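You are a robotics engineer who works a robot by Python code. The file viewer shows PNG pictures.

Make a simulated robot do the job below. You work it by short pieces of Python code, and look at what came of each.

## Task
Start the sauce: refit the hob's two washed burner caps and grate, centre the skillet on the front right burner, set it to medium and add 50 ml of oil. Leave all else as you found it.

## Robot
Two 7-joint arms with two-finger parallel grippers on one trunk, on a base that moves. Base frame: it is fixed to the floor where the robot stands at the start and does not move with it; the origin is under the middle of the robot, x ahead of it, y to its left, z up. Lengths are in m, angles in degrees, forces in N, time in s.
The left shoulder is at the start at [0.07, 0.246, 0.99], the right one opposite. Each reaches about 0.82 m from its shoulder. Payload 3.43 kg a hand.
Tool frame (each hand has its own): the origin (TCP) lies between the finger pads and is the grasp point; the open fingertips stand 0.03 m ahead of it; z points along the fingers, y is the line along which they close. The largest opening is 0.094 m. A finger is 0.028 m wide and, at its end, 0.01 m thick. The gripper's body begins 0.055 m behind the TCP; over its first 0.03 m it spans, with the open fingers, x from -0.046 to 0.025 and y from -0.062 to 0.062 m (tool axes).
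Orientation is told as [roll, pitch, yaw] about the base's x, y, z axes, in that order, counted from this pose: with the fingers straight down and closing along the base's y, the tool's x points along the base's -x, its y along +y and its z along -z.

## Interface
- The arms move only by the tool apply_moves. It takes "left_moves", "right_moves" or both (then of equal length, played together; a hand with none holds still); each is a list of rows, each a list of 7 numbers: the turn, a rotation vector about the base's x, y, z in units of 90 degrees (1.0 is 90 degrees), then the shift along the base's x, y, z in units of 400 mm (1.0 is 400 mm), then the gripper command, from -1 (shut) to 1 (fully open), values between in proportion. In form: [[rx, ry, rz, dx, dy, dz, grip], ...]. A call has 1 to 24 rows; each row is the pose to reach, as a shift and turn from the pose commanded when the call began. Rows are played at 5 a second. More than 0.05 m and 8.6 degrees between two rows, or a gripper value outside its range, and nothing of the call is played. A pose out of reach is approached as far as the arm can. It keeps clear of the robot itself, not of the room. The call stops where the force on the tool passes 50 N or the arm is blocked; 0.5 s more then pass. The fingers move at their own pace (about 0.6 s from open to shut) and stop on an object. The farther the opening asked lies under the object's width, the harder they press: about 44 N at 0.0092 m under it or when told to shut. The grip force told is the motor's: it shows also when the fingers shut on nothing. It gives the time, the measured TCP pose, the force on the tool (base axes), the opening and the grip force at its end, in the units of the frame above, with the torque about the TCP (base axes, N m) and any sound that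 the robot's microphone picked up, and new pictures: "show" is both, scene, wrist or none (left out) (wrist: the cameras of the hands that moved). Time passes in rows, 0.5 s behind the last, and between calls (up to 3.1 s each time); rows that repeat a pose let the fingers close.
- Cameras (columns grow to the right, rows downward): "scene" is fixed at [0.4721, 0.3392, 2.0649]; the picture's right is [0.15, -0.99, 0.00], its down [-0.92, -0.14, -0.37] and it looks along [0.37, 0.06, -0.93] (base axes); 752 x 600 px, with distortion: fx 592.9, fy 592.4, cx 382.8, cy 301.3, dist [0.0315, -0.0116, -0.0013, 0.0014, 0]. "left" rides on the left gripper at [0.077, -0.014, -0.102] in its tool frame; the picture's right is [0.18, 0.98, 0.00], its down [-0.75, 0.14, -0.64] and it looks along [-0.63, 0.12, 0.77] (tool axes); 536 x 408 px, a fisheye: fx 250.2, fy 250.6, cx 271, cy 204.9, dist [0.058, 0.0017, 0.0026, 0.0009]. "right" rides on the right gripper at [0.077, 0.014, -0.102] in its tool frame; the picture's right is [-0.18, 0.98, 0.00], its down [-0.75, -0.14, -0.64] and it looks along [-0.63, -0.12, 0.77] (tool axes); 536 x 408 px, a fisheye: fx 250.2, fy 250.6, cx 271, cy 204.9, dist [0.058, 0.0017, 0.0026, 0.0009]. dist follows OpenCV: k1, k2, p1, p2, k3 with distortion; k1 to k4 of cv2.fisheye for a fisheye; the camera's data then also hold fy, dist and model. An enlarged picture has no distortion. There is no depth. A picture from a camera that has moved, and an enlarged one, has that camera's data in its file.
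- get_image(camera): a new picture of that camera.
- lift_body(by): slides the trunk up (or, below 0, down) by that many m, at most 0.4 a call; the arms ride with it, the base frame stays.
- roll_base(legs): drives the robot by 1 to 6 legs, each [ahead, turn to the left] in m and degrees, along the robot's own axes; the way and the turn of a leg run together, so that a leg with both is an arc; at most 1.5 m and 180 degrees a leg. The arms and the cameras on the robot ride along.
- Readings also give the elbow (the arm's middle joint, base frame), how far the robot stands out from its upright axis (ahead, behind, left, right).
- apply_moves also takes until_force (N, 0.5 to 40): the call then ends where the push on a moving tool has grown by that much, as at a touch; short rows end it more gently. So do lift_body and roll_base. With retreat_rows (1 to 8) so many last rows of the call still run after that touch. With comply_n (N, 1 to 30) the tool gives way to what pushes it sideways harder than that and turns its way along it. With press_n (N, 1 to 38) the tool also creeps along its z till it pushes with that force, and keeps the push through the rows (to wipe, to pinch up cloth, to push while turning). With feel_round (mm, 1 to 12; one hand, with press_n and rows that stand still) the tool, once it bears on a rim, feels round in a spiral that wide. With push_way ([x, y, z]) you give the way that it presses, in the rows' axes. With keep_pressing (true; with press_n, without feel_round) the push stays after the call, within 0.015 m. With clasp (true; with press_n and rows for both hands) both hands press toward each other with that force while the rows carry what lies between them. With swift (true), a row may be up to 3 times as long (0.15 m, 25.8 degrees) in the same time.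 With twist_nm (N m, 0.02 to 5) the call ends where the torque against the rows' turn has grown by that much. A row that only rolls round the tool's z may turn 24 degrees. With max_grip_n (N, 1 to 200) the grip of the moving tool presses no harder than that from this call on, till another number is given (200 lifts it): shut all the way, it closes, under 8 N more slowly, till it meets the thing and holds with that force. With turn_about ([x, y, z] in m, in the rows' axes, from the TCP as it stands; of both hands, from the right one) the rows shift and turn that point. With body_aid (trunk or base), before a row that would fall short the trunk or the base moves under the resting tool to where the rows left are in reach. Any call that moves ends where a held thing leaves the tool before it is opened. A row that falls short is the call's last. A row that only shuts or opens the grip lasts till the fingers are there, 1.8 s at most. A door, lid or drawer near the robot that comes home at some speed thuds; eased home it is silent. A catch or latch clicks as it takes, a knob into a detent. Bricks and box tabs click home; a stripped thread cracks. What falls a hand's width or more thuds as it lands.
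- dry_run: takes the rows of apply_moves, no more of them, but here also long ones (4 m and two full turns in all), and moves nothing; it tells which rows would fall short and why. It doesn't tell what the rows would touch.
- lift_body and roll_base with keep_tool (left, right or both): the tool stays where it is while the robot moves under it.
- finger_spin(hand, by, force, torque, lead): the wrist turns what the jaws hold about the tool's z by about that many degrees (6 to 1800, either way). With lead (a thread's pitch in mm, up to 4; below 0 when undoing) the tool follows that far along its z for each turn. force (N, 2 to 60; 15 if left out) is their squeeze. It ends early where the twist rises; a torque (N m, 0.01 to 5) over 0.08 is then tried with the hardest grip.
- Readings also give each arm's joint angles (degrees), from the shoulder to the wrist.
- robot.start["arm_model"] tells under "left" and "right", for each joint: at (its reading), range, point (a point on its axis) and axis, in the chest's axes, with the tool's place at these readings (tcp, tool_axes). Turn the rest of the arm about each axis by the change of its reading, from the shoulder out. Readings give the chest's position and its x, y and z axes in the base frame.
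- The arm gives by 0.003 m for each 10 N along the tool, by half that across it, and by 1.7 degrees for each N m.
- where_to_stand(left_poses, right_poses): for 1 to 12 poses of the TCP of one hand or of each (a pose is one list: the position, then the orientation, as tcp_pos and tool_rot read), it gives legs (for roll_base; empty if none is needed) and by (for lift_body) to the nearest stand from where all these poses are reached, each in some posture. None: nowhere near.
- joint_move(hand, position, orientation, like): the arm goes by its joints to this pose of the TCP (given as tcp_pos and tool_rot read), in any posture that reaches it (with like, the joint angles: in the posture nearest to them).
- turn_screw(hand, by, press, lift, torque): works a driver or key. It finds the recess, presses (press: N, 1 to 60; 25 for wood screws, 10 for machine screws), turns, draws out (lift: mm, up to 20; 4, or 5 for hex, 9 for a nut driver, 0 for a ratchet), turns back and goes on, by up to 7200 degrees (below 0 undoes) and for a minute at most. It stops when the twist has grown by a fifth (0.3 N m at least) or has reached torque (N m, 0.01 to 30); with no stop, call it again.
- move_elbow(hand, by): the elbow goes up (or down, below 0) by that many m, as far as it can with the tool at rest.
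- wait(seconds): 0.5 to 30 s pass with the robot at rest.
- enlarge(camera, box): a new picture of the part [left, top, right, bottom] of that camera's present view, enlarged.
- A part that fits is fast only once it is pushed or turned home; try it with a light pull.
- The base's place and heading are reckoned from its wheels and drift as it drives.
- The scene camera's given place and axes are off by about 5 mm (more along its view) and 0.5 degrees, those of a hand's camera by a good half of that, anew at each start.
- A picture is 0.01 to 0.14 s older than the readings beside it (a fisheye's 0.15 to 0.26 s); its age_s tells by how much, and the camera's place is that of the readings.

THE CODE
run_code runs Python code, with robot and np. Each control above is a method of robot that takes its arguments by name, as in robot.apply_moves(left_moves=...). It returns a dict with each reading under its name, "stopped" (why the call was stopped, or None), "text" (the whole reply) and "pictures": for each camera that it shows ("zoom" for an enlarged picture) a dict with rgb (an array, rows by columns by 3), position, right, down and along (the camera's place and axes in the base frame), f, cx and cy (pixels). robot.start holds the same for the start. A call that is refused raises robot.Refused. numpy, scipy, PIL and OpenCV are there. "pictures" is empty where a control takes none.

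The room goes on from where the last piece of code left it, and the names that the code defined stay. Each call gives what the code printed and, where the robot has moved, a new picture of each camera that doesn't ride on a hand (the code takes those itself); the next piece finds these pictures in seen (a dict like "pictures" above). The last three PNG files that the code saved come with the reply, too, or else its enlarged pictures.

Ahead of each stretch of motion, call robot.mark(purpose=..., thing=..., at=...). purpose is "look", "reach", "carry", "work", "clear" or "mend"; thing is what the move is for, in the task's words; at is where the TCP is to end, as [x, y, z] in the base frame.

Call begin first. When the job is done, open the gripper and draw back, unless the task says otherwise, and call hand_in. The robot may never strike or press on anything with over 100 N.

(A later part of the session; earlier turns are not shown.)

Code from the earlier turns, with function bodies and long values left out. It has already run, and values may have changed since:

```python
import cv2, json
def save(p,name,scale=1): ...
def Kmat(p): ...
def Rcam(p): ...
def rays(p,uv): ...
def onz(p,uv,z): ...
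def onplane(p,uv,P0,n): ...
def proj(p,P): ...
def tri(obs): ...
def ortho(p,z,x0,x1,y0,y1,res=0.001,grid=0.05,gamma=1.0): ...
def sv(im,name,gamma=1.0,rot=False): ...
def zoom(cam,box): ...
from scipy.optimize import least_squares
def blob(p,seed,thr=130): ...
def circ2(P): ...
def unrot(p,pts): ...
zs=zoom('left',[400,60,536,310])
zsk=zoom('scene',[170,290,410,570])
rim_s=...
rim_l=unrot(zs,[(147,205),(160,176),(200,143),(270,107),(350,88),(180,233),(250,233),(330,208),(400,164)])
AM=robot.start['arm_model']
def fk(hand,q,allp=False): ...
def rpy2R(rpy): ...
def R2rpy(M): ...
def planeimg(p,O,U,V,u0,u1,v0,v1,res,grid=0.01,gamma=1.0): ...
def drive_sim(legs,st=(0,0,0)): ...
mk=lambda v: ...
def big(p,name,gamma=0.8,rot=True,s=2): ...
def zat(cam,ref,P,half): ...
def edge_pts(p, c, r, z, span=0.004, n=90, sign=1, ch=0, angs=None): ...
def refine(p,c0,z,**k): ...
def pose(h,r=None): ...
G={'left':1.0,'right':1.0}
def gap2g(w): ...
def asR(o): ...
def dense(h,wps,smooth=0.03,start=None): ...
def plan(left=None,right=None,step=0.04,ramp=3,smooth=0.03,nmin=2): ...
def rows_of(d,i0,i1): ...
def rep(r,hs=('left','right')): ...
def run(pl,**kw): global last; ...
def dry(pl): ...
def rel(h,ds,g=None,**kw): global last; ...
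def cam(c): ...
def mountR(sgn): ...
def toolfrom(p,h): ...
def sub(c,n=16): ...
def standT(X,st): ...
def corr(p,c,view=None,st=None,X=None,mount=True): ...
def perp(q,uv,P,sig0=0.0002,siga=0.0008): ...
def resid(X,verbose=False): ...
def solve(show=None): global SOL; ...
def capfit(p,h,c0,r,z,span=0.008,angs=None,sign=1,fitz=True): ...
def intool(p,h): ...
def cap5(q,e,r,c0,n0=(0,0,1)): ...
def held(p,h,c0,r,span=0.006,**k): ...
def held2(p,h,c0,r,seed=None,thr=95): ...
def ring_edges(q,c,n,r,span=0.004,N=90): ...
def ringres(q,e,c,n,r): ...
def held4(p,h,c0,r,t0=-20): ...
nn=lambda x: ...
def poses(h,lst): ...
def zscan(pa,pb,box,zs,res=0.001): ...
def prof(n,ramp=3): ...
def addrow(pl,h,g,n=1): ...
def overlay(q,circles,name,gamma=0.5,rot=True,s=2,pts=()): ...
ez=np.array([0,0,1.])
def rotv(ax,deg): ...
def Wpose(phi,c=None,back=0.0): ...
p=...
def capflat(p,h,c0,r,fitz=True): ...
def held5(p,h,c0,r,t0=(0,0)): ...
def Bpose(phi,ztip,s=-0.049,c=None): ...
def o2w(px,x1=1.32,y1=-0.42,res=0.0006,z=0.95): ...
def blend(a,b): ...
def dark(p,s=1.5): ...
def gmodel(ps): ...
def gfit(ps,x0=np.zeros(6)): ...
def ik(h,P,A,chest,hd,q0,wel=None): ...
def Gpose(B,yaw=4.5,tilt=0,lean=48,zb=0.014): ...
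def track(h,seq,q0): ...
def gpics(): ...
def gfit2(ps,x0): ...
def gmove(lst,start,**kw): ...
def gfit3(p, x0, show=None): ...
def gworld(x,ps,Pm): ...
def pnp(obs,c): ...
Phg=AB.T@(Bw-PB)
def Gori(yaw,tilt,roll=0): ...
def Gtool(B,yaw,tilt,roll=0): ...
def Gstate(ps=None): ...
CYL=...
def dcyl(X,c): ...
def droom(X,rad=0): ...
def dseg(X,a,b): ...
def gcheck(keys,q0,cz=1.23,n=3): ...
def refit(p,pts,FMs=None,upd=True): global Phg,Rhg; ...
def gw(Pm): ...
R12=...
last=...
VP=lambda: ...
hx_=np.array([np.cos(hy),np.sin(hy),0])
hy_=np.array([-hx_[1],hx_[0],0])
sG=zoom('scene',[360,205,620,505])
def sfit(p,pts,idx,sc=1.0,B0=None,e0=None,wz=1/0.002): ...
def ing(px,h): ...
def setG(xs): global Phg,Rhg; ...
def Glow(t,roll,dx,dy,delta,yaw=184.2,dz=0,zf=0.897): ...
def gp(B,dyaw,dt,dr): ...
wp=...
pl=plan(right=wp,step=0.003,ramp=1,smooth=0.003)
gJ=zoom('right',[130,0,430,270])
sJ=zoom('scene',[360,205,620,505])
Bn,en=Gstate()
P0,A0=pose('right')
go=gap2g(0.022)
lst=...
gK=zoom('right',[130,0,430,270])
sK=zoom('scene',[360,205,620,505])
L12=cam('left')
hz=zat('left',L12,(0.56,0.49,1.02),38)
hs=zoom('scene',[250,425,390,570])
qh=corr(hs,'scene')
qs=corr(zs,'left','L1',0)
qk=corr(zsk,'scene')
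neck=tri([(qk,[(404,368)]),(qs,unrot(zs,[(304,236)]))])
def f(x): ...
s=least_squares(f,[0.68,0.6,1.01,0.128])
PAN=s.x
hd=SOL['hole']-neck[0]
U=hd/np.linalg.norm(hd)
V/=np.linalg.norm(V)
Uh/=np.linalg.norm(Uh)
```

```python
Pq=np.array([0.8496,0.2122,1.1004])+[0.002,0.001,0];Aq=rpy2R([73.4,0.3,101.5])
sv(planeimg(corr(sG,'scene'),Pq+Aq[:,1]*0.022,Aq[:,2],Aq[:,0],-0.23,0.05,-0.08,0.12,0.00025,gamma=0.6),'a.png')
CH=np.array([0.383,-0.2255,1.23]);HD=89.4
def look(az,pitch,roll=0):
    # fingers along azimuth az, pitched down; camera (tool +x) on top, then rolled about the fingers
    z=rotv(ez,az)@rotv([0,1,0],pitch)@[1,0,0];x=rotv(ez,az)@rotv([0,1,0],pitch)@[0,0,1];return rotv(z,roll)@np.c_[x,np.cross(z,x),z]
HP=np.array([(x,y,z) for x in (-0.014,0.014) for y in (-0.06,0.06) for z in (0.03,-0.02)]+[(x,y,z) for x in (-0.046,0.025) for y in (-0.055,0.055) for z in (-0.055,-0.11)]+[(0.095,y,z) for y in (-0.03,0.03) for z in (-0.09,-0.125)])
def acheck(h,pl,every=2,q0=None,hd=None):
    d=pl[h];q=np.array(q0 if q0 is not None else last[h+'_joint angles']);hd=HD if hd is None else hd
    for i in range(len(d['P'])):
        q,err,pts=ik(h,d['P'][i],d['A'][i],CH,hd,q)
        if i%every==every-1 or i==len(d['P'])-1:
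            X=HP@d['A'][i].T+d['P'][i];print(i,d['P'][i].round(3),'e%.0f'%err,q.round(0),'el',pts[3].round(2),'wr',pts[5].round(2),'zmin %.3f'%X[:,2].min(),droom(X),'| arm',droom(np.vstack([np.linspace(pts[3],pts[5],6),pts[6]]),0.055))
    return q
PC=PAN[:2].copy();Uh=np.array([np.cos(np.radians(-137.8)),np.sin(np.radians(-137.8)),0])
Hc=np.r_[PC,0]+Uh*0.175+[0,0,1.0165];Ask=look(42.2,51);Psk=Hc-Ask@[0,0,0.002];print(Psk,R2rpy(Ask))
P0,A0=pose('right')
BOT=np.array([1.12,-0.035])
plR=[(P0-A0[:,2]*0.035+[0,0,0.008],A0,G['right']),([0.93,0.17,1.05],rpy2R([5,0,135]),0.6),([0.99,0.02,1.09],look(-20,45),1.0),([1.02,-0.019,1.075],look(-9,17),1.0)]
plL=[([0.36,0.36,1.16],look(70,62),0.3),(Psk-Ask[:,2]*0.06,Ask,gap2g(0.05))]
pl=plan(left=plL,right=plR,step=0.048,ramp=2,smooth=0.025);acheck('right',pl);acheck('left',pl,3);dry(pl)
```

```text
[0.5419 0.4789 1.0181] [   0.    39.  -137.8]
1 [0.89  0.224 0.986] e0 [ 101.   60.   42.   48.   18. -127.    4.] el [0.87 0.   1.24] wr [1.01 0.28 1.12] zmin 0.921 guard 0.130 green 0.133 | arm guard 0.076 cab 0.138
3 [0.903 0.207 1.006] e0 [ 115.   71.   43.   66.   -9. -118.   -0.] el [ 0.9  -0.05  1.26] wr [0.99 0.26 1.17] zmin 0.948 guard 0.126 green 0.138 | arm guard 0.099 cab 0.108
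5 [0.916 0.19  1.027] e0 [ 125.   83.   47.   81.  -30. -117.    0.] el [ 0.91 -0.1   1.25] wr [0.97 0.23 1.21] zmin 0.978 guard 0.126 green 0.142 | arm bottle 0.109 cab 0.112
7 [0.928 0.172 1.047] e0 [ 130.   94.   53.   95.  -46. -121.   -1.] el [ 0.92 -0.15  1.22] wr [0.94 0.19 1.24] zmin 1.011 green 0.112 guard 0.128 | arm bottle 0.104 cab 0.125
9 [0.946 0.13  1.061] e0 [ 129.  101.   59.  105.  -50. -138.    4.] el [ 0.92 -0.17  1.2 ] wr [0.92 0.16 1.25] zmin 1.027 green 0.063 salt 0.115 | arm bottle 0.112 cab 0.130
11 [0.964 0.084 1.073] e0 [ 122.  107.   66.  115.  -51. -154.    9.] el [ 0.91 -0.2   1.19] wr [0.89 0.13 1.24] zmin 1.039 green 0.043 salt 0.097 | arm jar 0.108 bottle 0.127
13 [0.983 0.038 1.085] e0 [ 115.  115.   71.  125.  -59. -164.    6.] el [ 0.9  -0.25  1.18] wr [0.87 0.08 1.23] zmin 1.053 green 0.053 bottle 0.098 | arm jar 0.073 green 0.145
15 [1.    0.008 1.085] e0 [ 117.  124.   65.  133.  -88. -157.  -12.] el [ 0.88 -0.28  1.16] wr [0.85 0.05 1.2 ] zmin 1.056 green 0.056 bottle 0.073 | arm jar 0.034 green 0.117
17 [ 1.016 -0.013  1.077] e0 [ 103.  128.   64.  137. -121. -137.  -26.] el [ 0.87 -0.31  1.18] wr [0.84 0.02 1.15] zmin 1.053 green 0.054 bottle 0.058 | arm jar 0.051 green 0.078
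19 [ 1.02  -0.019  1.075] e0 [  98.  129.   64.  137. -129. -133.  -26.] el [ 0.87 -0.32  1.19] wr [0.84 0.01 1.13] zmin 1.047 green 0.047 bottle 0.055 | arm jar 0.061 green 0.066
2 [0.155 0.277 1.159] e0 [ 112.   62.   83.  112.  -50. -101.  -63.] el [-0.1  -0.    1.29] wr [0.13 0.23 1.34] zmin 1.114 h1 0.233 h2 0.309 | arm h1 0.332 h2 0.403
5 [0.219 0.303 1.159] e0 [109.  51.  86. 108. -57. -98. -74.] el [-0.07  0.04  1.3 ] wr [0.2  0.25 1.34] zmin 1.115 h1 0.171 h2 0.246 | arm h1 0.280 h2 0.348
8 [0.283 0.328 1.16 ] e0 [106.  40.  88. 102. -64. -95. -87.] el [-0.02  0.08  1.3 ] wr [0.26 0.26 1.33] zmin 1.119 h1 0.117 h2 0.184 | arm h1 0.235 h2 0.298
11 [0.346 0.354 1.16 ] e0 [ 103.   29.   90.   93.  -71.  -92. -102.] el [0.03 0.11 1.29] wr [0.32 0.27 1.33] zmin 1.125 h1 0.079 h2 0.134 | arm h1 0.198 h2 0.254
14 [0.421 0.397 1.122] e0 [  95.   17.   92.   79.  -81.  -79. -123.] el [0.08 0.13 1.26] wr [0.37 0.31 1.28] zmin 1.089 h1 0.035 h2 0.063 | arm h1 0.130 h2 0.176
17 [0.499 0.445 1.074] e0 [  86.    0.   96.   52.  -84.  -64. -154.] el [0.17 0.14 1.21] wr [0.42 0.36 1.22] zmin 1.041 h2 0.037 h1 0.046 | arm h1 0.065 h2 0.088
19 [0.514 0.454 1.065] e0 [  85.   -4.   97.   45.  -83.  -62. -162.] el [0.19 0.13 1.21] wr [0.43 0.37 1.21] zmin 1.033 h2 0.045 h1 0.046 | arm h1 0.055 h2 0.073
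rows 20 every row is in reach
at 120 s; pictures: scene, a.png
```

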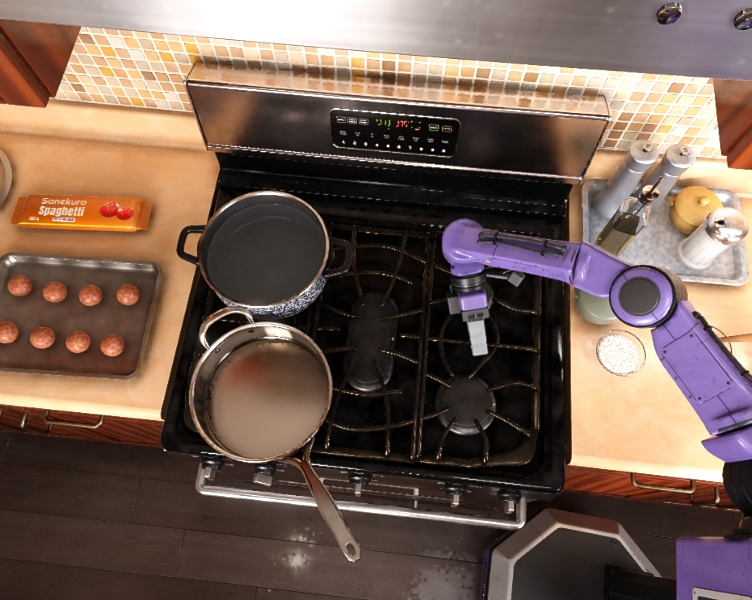

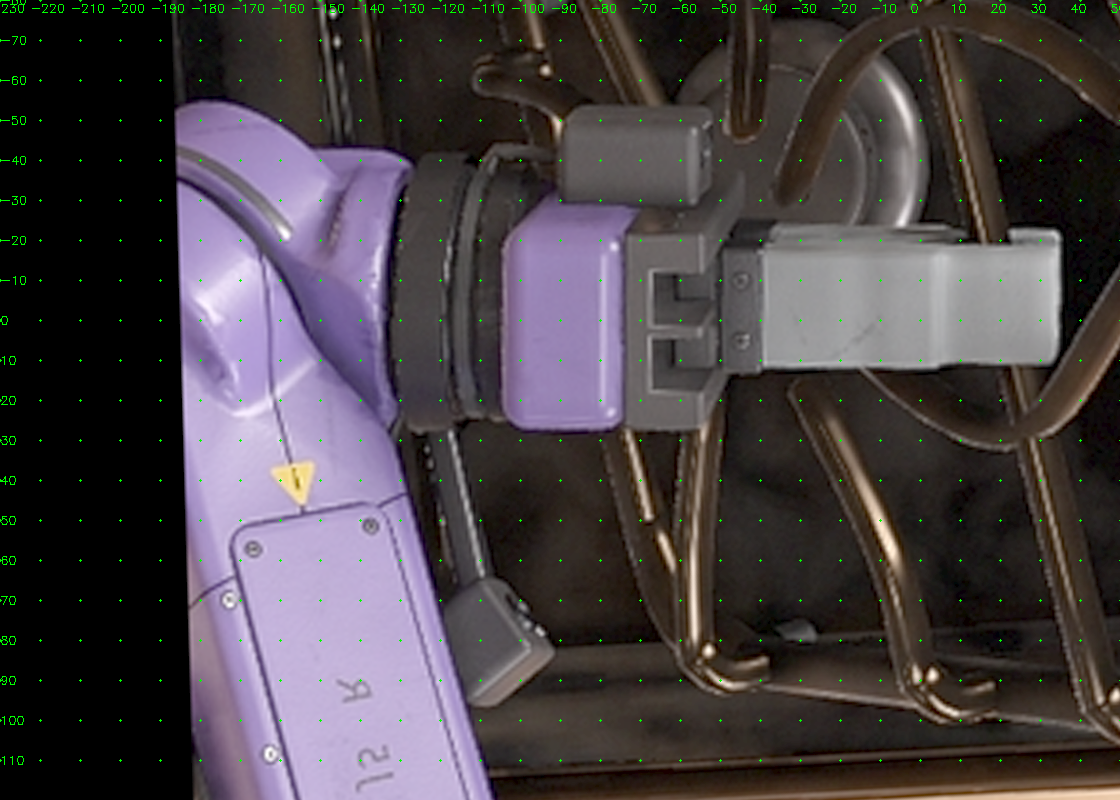

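```python
import inspect
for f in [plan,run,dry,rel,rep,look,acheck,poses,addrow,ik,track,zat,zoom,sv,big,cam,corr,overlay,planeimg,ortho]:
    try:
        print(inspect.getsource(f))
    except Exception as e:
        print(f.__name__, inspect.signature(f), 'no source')
p=cam('scene'); big(p,'s0',1.0)
print(plL,plR)
```

```text
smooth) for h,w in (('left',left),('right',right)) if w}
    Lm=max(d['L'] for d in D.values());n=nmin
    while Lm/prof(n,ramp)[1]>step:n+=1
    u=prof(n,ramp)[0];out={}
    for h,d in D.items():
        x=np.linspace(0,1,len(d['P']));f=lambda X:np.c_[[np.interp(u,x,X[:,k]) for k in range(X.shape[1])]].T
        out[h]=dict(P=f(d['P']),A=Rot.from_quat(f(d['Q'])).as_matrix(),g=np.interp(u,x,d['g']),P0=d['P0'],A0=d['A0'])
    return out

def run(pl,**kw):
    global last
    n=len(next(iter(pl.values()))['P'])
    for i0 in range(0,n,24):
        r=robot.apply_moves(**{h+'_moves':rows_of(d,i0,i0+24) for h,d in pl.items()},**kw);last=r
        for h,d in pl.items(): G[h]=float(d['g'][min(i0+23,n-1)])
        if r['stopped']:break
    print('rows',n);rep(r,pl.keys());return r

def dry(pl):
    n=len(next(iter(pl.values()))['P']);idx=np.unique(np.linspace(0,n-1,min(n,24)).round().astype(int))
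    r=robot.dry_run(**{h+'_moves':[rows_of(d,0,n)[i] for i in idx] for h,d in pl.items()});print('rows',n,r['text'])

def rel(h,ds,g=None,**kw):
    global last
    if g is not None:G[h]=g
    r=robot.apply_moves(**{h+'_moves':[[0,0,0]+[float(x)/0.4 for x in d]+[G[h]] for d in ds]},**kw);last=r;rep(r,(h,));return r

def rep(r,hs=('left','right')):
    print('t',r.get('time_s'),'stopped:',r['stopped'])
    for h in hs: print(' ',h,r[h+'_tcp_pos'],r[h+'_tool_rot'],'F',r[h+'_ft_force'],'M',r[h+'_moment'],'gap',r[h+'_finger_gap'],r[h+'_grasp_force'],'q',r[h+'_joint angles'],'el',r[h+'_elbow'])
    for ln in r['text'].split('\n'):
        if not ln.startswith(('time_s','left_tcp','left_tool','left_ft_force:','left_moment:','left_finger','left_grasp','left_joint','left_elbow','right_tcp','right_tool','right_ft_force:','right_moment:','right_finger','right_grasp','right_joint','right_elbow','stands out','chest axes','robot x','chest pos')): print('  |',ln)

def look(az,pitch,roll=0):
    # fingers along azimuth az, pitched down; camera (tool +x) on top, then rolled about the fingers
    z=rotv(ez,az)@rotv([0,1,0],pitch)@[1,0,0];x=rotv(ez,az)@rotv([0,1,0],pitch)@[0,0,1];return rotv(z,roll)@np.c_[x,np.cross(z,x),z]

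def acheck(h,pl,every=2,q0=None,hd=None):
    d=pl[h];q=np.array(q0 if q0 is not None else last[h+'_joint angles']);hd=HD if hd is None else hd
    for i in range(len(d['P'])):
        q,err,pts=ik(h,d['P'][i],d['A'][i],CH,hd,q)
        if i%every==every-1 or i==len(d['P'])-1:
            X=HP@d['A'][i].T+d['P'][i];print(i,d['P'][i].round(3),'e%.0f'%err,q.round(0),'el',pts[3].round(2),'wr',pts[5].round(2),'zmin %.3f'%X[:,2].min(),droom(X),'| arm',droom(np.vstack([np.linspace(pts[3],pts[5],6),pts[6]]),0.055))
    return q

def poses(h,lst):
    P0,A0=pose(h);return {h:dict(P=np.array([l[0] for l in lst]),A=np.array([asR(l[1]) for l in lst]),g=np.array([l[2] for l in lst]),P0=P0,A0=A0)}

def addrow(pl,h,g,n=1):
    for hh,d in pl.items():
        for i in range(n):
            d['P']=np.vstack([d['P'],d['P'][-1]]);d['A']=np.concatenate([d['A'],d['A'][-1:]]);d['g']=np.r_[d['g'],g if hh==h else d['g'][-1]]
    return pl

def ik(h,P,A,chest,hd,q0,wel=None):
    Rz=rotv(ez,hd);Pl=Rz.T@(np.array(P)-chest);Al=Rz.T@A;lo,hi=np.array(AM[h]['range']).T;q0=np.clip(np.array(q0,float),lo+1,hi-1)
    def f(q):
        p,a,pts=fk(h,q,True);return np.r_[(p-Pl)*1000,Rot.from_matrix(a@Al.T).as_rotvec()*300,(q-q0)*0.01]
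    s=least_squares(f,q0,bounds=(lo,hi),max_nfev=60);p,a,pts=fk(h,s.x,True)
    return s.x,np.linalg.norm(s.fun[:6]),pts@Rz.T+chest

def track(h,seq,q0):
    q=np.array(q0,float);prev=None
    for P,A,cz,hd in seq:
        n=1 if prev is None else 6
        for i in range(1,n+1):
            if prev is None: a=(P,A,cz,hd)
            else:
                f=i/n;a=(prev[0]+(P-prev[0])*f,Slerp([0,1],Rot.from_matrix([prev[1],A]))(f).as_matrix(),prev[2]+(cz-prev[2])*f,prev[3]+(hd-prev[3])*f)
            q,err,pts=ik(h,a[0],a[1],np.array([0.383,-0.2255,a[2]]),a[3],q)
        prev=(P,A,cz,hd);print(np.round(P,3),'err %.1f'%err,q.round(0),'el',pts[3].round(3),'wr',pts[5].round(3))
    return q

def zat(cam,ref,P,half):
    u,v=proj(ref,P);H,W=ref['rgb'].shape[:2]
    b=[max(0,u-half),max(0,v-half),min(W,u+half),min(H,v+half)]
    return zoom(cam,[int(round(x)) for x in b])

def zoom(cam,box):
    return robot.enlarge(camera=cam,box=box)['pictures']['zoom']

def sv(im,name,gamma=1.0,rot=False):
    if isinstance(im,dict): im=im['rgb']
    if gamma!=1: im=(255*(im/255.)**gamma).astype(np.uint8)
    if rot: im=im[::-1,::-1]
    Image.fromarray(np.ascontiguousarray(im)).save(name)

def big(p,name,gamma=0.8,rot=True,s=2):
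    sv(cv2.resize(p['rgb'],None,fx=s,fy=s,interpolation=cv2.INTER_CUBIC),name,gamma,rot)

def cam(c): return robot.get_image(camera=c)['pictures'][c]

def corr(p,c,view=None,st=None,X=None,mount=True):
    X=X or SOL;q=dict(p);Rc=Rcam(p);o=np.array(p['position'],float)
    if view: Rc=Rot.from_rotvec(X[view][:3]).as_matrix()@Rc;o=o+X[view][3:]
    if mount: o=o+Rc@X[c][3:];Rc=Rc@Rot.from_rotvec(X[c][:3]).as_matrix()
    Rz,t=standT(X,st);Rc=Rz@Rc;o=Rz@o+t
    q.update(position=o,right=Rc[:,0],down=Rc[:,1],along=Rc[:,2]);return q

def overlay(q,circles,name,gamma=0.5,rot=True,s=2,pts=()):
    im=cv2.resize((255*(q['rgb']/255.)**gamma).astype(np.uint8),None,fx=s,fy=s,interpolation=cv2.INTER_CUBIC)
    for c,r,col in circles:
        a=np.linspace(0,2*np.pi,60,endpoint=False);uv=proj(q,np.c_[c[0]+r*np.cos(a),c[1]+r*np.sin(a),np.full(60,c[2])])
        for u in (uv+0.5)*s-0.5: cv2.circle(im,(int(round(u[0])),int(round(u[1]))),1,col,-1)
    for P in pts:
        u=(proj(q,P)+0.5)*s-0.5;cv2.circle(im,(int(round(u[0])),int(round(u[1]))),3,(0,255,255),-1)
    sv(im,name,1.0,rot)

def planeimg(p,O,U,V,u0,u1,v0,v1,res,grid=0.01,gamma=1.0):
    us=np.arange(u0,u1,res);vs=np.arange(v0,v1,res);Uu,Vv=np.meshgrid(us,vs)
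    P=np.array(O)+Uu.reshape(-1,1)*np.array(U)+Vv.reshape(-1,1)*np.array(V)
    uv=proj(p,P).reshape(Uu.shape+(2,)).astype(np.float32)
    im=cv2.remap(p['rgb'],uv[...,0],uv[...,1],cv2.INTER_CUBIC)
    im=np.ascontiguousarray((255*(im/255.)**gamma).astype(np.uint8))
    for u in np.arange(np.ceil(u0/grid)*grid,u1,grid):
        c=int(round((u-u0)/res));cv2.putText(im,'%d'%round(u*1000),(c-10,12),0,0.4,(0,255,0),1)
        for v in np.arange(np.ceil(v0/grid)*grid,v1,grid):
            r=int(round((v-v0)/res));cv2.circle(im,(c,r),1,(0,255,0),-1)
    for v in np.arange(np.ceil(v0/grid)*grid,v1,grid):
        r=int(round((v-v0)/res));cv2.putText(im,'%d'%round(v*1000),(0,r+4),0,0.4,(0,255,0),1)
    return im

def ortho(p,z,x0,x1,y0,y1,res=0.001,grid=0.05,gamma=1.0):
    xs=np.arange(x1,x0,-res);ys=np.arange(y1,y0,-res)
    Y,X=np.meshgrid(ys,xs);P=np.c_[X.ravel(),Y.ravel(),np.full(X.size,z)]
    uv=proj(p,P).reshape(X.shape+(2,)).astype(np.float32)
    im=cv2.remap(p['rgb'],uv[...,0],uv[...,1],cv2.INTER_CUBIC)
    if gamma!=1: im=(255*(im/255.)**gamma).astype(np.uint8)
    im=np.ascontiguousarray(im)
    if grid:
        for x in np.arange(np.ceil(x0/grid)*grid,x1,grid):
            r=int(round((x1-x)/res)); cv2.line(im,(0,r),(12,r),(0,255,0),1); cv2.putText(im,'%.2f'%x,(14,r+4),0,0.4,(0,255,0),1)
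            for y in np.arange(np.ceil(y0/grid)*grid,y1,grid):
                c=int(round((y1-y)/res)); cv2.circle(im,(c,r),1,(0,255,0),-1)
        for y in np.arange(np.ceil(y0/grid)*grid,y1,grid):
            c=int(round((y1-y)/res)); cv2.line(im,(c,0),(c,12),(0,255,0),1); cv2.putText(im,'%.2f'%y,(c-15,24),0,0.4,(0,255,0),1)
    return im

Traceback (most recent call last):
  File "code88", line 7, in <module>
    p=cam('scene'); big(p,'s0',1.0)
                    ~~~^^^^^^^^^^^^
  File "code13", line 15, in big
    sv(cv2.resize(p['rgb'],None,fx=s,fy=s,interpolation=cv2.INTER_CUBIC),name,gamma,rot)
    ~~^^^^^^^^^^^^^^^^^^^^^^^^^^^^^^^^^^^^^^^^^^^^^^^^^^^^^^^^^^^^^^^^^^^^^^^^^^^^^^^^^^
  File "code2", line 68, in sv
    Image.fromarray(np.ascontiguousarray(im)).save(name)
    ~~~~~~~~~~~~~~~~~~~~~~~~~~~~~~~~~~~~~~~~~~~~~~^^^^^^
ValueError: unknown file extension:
at 120 s; pictures: none, as the robot has not moved
```

```python
p=cam('scene'); big(p,'s0.png',1.0,rot=False)
pL=cam('left'); big(pL,'l0.png',0.8)
pR=cam('right'); big(pR,'r0.png',0.8)
print(plL,plR)
print(CH,HD,CYL)
```

```text
[([0.36, 0.36, 1.16], array([[ 0.302 ,  0.9397,  0.1606],
       [ 0.8297, -0.342 ,  0.4412],
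       [ 0.4695,  0.    , -0.8829]]), 0.3), (array([0.5139, 0.4535, 1.0647]), array([[ 0.5757,  0.6717,  0.4662],
       [ 0.522 , -0.7408,  0.4227],
       [ 0.6293,  0.    , -0.7771]]), 0.06382978723404253)] [(array([0.886 , 0.2297, 0.9796]), array([[ 0.2758, -0.657 , -0.7017],
       [-0.9492, -0.0713, -0.3064],
       [ 0.1513,  0.7505, -0.6433]]), -0.5319148936170213), ([0.93, 0.17, 1.05], array([[ 0.7071, -0.7044, -0.0616],
       [-0.7071, -0.7044, -0.0616],
       [-0.    ,  0.0872, -0.9962]]), 0.6), ([0.99, 0.02, 1.09], array([[ 0.6645, -0.342 ,  0.6645],
       [-0.2418, -0.9397, -0.2418],
       [ 0.7071,  0.    , -0.7071]]), 1.0), ([1.02, -0.019, 1.075], array([[ 0.2888, -0.1564,  0.9445],
       [-0.0457, -0.9877, -0.1496],
       [ 0.9563, -0.    , -0.2924]]), 1.0)]
[ 0.383  -0.2255  1.23  ] 89.4 {'jar': (0.901, -0.371, 0.046, 1.079), 'jug': (1.04, -0.805, 0.07, 1.08), 'can': (1.22, -0.76, 0.045, 1.03), 'sugar': (1.14, -0.225, 0.045, 1.05), 'bottle': (1.12, -0.035, 0.036, 1.19), 'millP': (1.235, -0.04, 0.03, 1.12), 'millS': (1.24, -0.11, 0.03, 1.12), 'green': (0.99, -0.02, 0.06, 1.0), 'pot': (0.96, 0.65, 0.17, 1.12), 'pan': (0.68, 0.6, 0.13, 1.015), 'h1': (0.44, 0.385, 0.02, 1.06), 'h2': (0.5, 0.44, 0.02, 1.05), 'salt': (0.885, -0.06, 0.05, 0.96), 'paste': (0.92, -0.24, 0.05, 0.97)}
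at 120 s; pictures: s0.png, l0.png, r0.png
```

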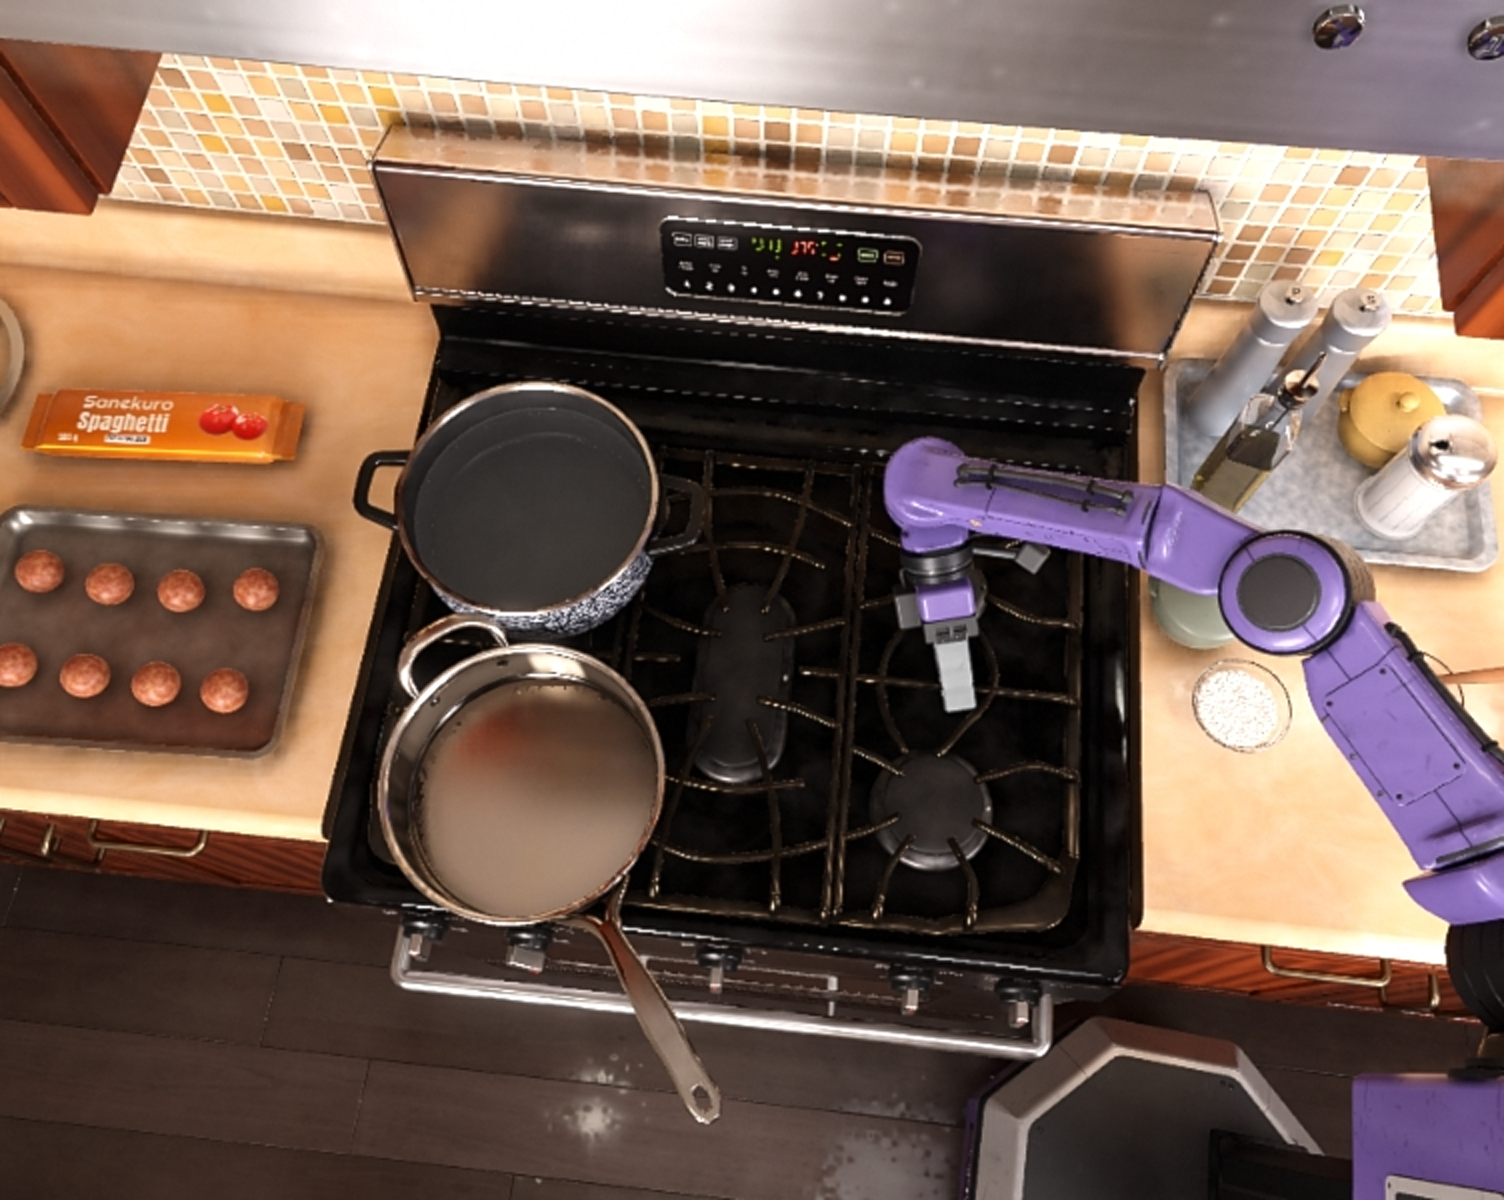

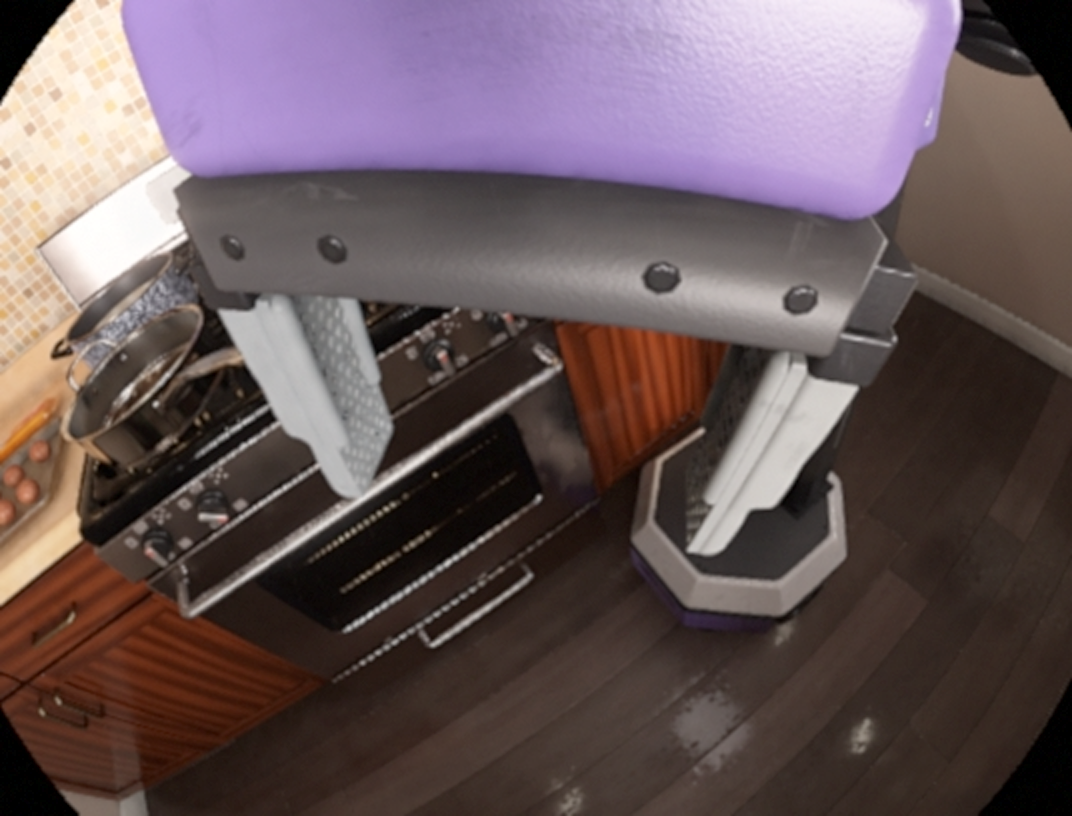

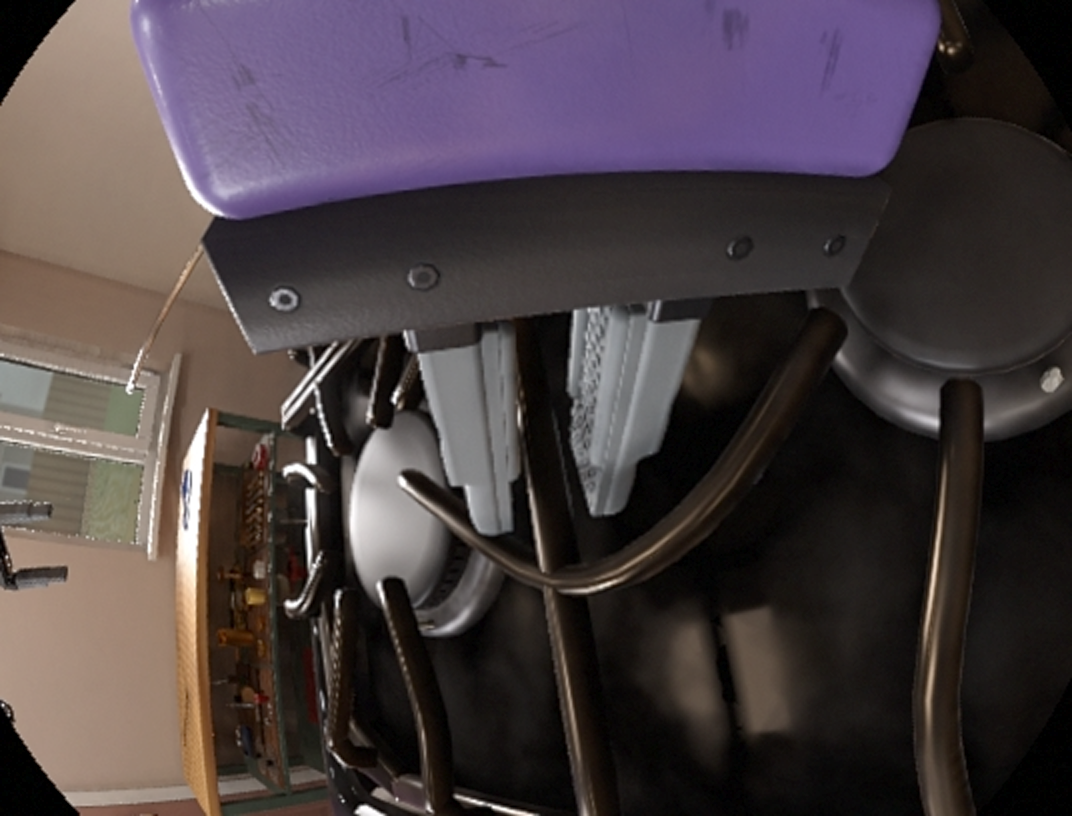

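```python
print(AM['left']['range'],AM['right']['range'])
q,e,pts=ik('left',*pose('left'),CH,HD,last['left_joint angles']);print(q.round(0),e,pts.round(3))
q,e,pts=ik('right',*pose('right'),CH,HD,last['right_joint angles']);print(q.round(0),e,pts.round(3))
print(last['text'])
print(PAN,PC,BOT,Uh)
Ask=look(42.2,54.5)
dP=np.array([0.7327-0.6724,0.2252-0.5973,0])
for hd in (89.4,75,65,50):
    print('--- heading',hd)
    Rz=rotv(ez,hd-89.4);P0,A0=pose('left');P0=CH+Rz@(P0-CH);A0=Rz@A0
    Ak=look(4.7,5)
    seq=[(P0,A0,1.23,hd),(Psk-0.06*Ask[:,2],Ask,1.23,hd),(Psk,Ask,1.23,hd),(Psk+dP*0.5+[0,0,0.03],Ask,1.23,hd),(Psk+dP,Ask,1.23,hd)]
    track('left',seq,last['left_joint angles'])
```

```text
[[-66.0, 170.0], [-23.0, 147.0], [-147.0, 147.0], [2.0, 144.0], [-164.0, 164.0], [-164.0, 164.0], [-172.0, 172.0]] [[-66.0, 170.0], [-23.0, 147.0], [-147.0, 147.0], [2.0, 144.0], [-164.0, 164.0], [-164.0, 164.0], [-172.0, 172.0]]
[ 115.   71.   81.  113.  -44. -105.  -55.] 3.12861868220604e-05 [[ 0.207 -0.154  1.23 ]
 [ 0.137 -0.153  1.23 ]
 [ 0.055 -0.127  1.242]
 [-0.126 -0.039  1.276]
 [-0.077  0.057  1.302]
 [ 0.074  0.222  1.344]
 [ 0.082  0.231  1.29 ]]
[  95.   59.   42.   51.   19. -121.    2.] 6.657702197847886e-05 [[ 0.561 -0.157  1.23 ]
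 [ 0.63  -0.158  1.23 ]
 [ 0.705 -0.115  1.234]
 [ 0.871  0.005  1.224]
 [ 0.928  0.091  1.185]
 [ 0.995  0.277  1.071]
 [ 0.956  0.26   1.036]]
time_s: 119.9
left_tcp_pos: [0.1024, 0.2551, 1.1588]
left_tool_rot: [13.4, 0.0, -40.6]
left_ft_force: [-0.5, 0.3, 0.1]
left_moment: [-0.03, 0.01, 0.0]
left_finger_gap: 0.094
left_grasp_force: 0.1
left_joint angles: [114.7, 71.8, 81.3, 113.4, -44.3, -105.4, -54.4]
left_elbow: [-0.1261, -0.0403, 1.2759]
right_tcp_pos: [0.8614, 0.219, 0.9491]
right_tool_rot: [49.4, 8.7, 106.2]
right_ft_force: [3.1, 3.5, 7.7]
right_moment: [0.28, -0.46, 0.13]
right_finger_gap: 0.0217
right_grasp_force: 0.1
right_joint angles: [95.2, 59.2, 42.1, 50.3, 19.0, -121.1, 2.4]
right_elbow: [0.8731, 0.0078, 1.2231]
right joints allow a turn about the tool's z of: [190.0, -190.0]
trunk travel left (down, up): [-0.811, 0.029]
robot x, y, heading: [0.3806, -0.224, 89.4]
stands out: [0.562, 0.272, 0.581, 0.661]
chest position: [0.382, -0.2251, 1.2293]
chest axes: [[0.0121, 0.9999, -0.0002], [-0.9999, 0.0121, -0.0003], [-0.0003, 0.0002, 1.0]]
[0.6724 0.5973 1.0141 0.1254] [0.6724 0.5973] [ 1.12  -0.035] [-0.7408 -0.6717  0.    ]
--- heading 89.4
[0.102 0.255 1.159] err 0.0 [ 115.   71.   81.  113.  -44. -105.  -55.] el [-0.126 -0.039  1.276] wr [0.074 0.222 1.344]
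[0.516 0.455 1.067] err 0.0 [  87.   -9.   96.   36.  -77.  -65. -165.] el [0.215 0.127 1.218] wr [0.434 0.381 1.222]
[0.542 0.479 1.018] err 21.4 [  80.  -18.  105.   22.  -90.  -61. -172.] el [0.259 0.109 1.193] wr [0.453 0.382 1.173]
[0.572 0.293 1.048] err 0.0 [  80.    1.   96.   81.  -99.  -76. -122.] el [0.166 0.133 1.185] wr [0.49  0.219 1.203]
[0.602 0.107 1.018] err 0.0 [  79.   -6.   87.  105. -107.  -90.  -86.] el [0.198 0.126 1.176] wr [0.52  0.033 1.173]
--- heading 75
[0.231 0.31  1.159] err 0.0 [ 115.   71.   81.  113.  -44. -105.  -55.] el [-0.064  0.082  1.276] wr [0.195 0.285 1.344]
[0.516 0.455 1.067] err 0.0 [  89.   23.   90.   69.  -83.  -65. -145.] el [0.154 0.197 1.225] wr [0.434 0.381 1.222]
[0.542 0.479 1.018] err 0.0 [  84.   13.   90.   54.  -84.  -59. -154.] el [0.201 0.193 1.2  ] wr [0.46  0.405 1.173]
[0.572 0.293 1.048] err 0.0 [  92.   22.   84.   98.  -97.  -71. -108.] el [0.157 0.197 1.235] wr [0.49  0.219 1.203]
[0.602 0.107 1.018] err 0.0 [  93.    7.   79.  116. -103.  -87.  -70.] el [0.23  0.189 1.237] wr [0.52  0.033 1.173]
--- heading 65
[0.326 0.328 1.159] err 0.0 [ 115.   71.   81.  113.  -44. -105.  -55.] el [-0.004  0.155  1.276] wr [0.286 0.31  1.344]
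[0.516 0.455 1.067] err 0.0 [  91.   41.   88.   84.  -86.  -65. -138.] el [0.136 0.228 1.232] wr [0.434 0.381 1.222]
[0.542 0.479 1.018] err 0.0 [  86.   34.   87.   72.  -88.  -58. -143.] el [0.175 0.232 1.21 ] wr [0.46  0.405 1.173]
[0.572 0.293 1.048] err 0.0 [  93.   37.   83.  110.  -99.  -74. -101.] el [0.157 0.231 1.238] wr [0.49  0.219 1.203]
[0.602 0.107 1.018] err 0.0 [  93.   18.   78.  124. -103.  -92.  -62.] el [0.253 0.226 1.237] wr [0.52  0.033 1.173]
--- heading 50
[0.471 0.324 1.159] err 0.0 [ 115.   71.   81.  113.  -44. -105.  -55.] el [0.108 0.242 1.276] wr [0.428 0.316 1.344]
[0.516 0.455 1.067] err 0.0 [  96.   69.   82.  102.  -88.  -65. -132.] el [0.124 0.254 1.239] wr [0.434 0.381 1.222]
[0.542 0.479 1.018] err 0.0 [  91.   62.   80.   92.  -92.  -57. -135.] el [0.159 0.266 1.227] wr [0.46  0.405 1.173]
[0.572 0.293 1.048] err 0.0 [  96.   62.   79.  125. -101.  -77.  -94.] el [0.16  0.266 1.24 ] wr [0.49  0.219 1.203]
[0.602 0.107 1.018] err 0.0 [  94.   35.   75.  136. -102. -100.  -49.] el [0.295 0.272 1.241] wr [0.52  0.033 1.173]
at 120 s; pictures: none, as the robot has not moved
```

```python
ps=corr(cam('scene'),'scene')
zb=zat('scene',ps,[1.12,-0.035,1.06],55);sv(zb,'zb.png')
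print(zb['rgb'].shape)
Ab=look(-9,17);Pb=np.array([1.12,-0.035,1.03])
def pourpose(az,tilt,tip,Lt=0.15):
    # hand heading az, bottle tilted to the hand's left by tilt about the level axis az
    ax=rotv(ez,az)@[1,0,0];Rt=rotv(ax,-tilt);A=Rt@look(az,17);return np.array(tip)-Rt@[0,0,Lt],A
for hd in (65,50):
    print('--- heading',hd)
    Rz=rotv(ez,89.4-hd)
    Prest=np.array([0.98,-0.013,1.09]);Arest=look(-9,25)
    P1=CH+Rz@(Prest-CH);A1=Rz@Arest
    seq=[(*pose('right'),1.23,89.4),(np.array(plR[0][0]),plR[0][1],1.23,89.4),(np.array([0.9,0.23,1.04]),np.array(plR[1][1]),1.23,89.4),(P1,A1,1.23,89.4),(Prest,Arest,1.23,hd),(Pb,Ab,1.23,hd),(Pb+[0,0,0.1],Ab,1.23,hd)]
    for az in (60,):
        seq+=[(np.array([0.92,0.14,1.13]),look(az,17),1.23,hd),(*pourpose(az,60,[0.77,0.2,1.17]),1.23,hd),(*pourpose(az,90,[0.76,0.21,1.08]),1.23,hd),(*pourpose(az,130,[0.75,0.215,1.05]),1.23,hd)]
    track('right',seq,last['right_joint angles'])
```

```text
(599, 752, 3)
--- heading 65
[0.861 0.219 0.949] err 0.0 [  95.   59.   42.   51.   19. -121.    2.] el [0.871 0.005 1.224] wr [0.995 0.277 1.071]
[0.886 0.23  0.98 ] err 0.0 [  95.   57.   43.   41.   27. -133.    9.] el [0.862 0.017 1.223] wr [1.019 0.288 1.102]
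[0.9  0.23 1.04] err 0.0 [ 127.   80.   48.   89.  -46. -107.   -6.] el [ 0.912 -0.093  1.256] wr [0.912 0.242 1.229]
[0.839 0.215 1.09 ] err 0.0 [ 129.   69.   36.  127.  -86. -142.    1.] el [ 0.895 -0.053  1.288] wr [0.673 0.169 1.17 ]
[ 0.98  -0.013  1.09 ] err 0.0 [ 130.   69.   36.  127.  -86. -142.    1.] el [ 0.921 -0.28   1.288] wr [0.81  0.014 1.17 ]
[ 1.12  -0.035  1.03 ] err 0.0 [ 122.   73.   28.  106. -123. -110.  -21.] el [ 0.924 -0.292  1.261] wr [ 0.941 -0.006  1.086]
[ 1.12  -0.035  1.13 ] err 0.0 [ 136.   82.   34.  111. -120. -118.  -36.] el [ 0.918 -0.334  1.254] wr [ 0.941 -0.007  1.186]
[0.92 0.14 1.13] err 0.0 [ 137.   81.   32.  130. -154.  -58.  -73.] el [ 0.918 -0.333  1.257] wr [ 0.829 -0.017  1.186]
[0.882 0.135 1.095] err 0.0 [ 127.   56.   29.  132. -148.  -99.  -87.] el [ 0.911 -0.222  1.314] wr [0.75  0.002 1.123]
[0.89  0.135 1.08 ] err 0.0 [ 122.   46.   24.  128. -148. -112.  -98.] el [ 0.899 -0.179  1.319] wr [0.751 0.006 1.08 ]
[0.85  0.158 1.146] err 0.0 [ 130.   33.   23.  129. -138. -123. -125.] el [ 0.858 -0.142  1.37 ] wr [0.722 0.022 1.111]
--- heading 50
[0.861 0.219 0.949] err 0.0 [  95.   59.   42.   51.   19. -121.    2.] el [0.871 0.005 1.224] wr [0.995 0.277 1.071]
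[0.886 0.23  0.98 ] err 0.0 [  95.   57.   43.   41.   27. -133.    9.] el [0.862 0.017 1.223] wr [1.019 0.288 1.102]
[0.9  0.23 1.04] err 0.0 [ 127.   80.   48.   89.  -46. -107.   -6.] el [ 0.912 -0.093  1.256] wr [0.912 0.242 1.229]
[0.709 0.318 1.09 ] err 0.0 [ 121.   39.   45.  112.  -86. -123.   -7.] el [0.797 0.056 1.334] wr [0.561 0.231 1.17 ]
[ 0.98  -0.013  1.09 ] err 0.0 [ 121.   38.   44.  112.  -86. -123.   -7.] el [ 0.881 -0.269  1.336] wr [0.81  0.014 1.17 ]
[ 1.12  -0.035  1.03 ] err 0.0 [ 110.   41.   37.   91. -114. -101.  -21.] el [ 0.896 -0.273  1.286] wr [ 0.941 -0.006  1.086]
[ 1.12  -0.035  1.13 ] err 0.0 [ 122.   46.   40.   97. -109. -105.  -30.] el [ 0.891 -0.308  1.325] wr [ 0.941 -0.006  1.186]
[0.92 0.14 1.13] err 0.0 [ 126.   45.   41.  116. -157.  -51.  -52.] el [ 0.885 -0.31   1.34 ] wr [ 0.829 -0.017  1.186]
[0.882 0.135 1.095] err 0.0 [ 126.   21.   32.  118. -141.  -88.  -76.] el [ 0.837 -0.205  1.373] wr [0.75  0.002 1.123]
[0.89  0.135 1.08 ] err 0.0 [ 123.   11.   25.  114. -138. -100.  -88.] el [ 0.812 -0.162  1.365] wr [0.751 0.006 1.08 ]
[0.85  0.158 1.146] err 0.0 [ 133.   -3.   24.  115. -129. -106. -116.] el [ 0.746 -0.137  1.406] wr [0.722 0.022 1.111]
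at 120 s; pictures: zb.png
```

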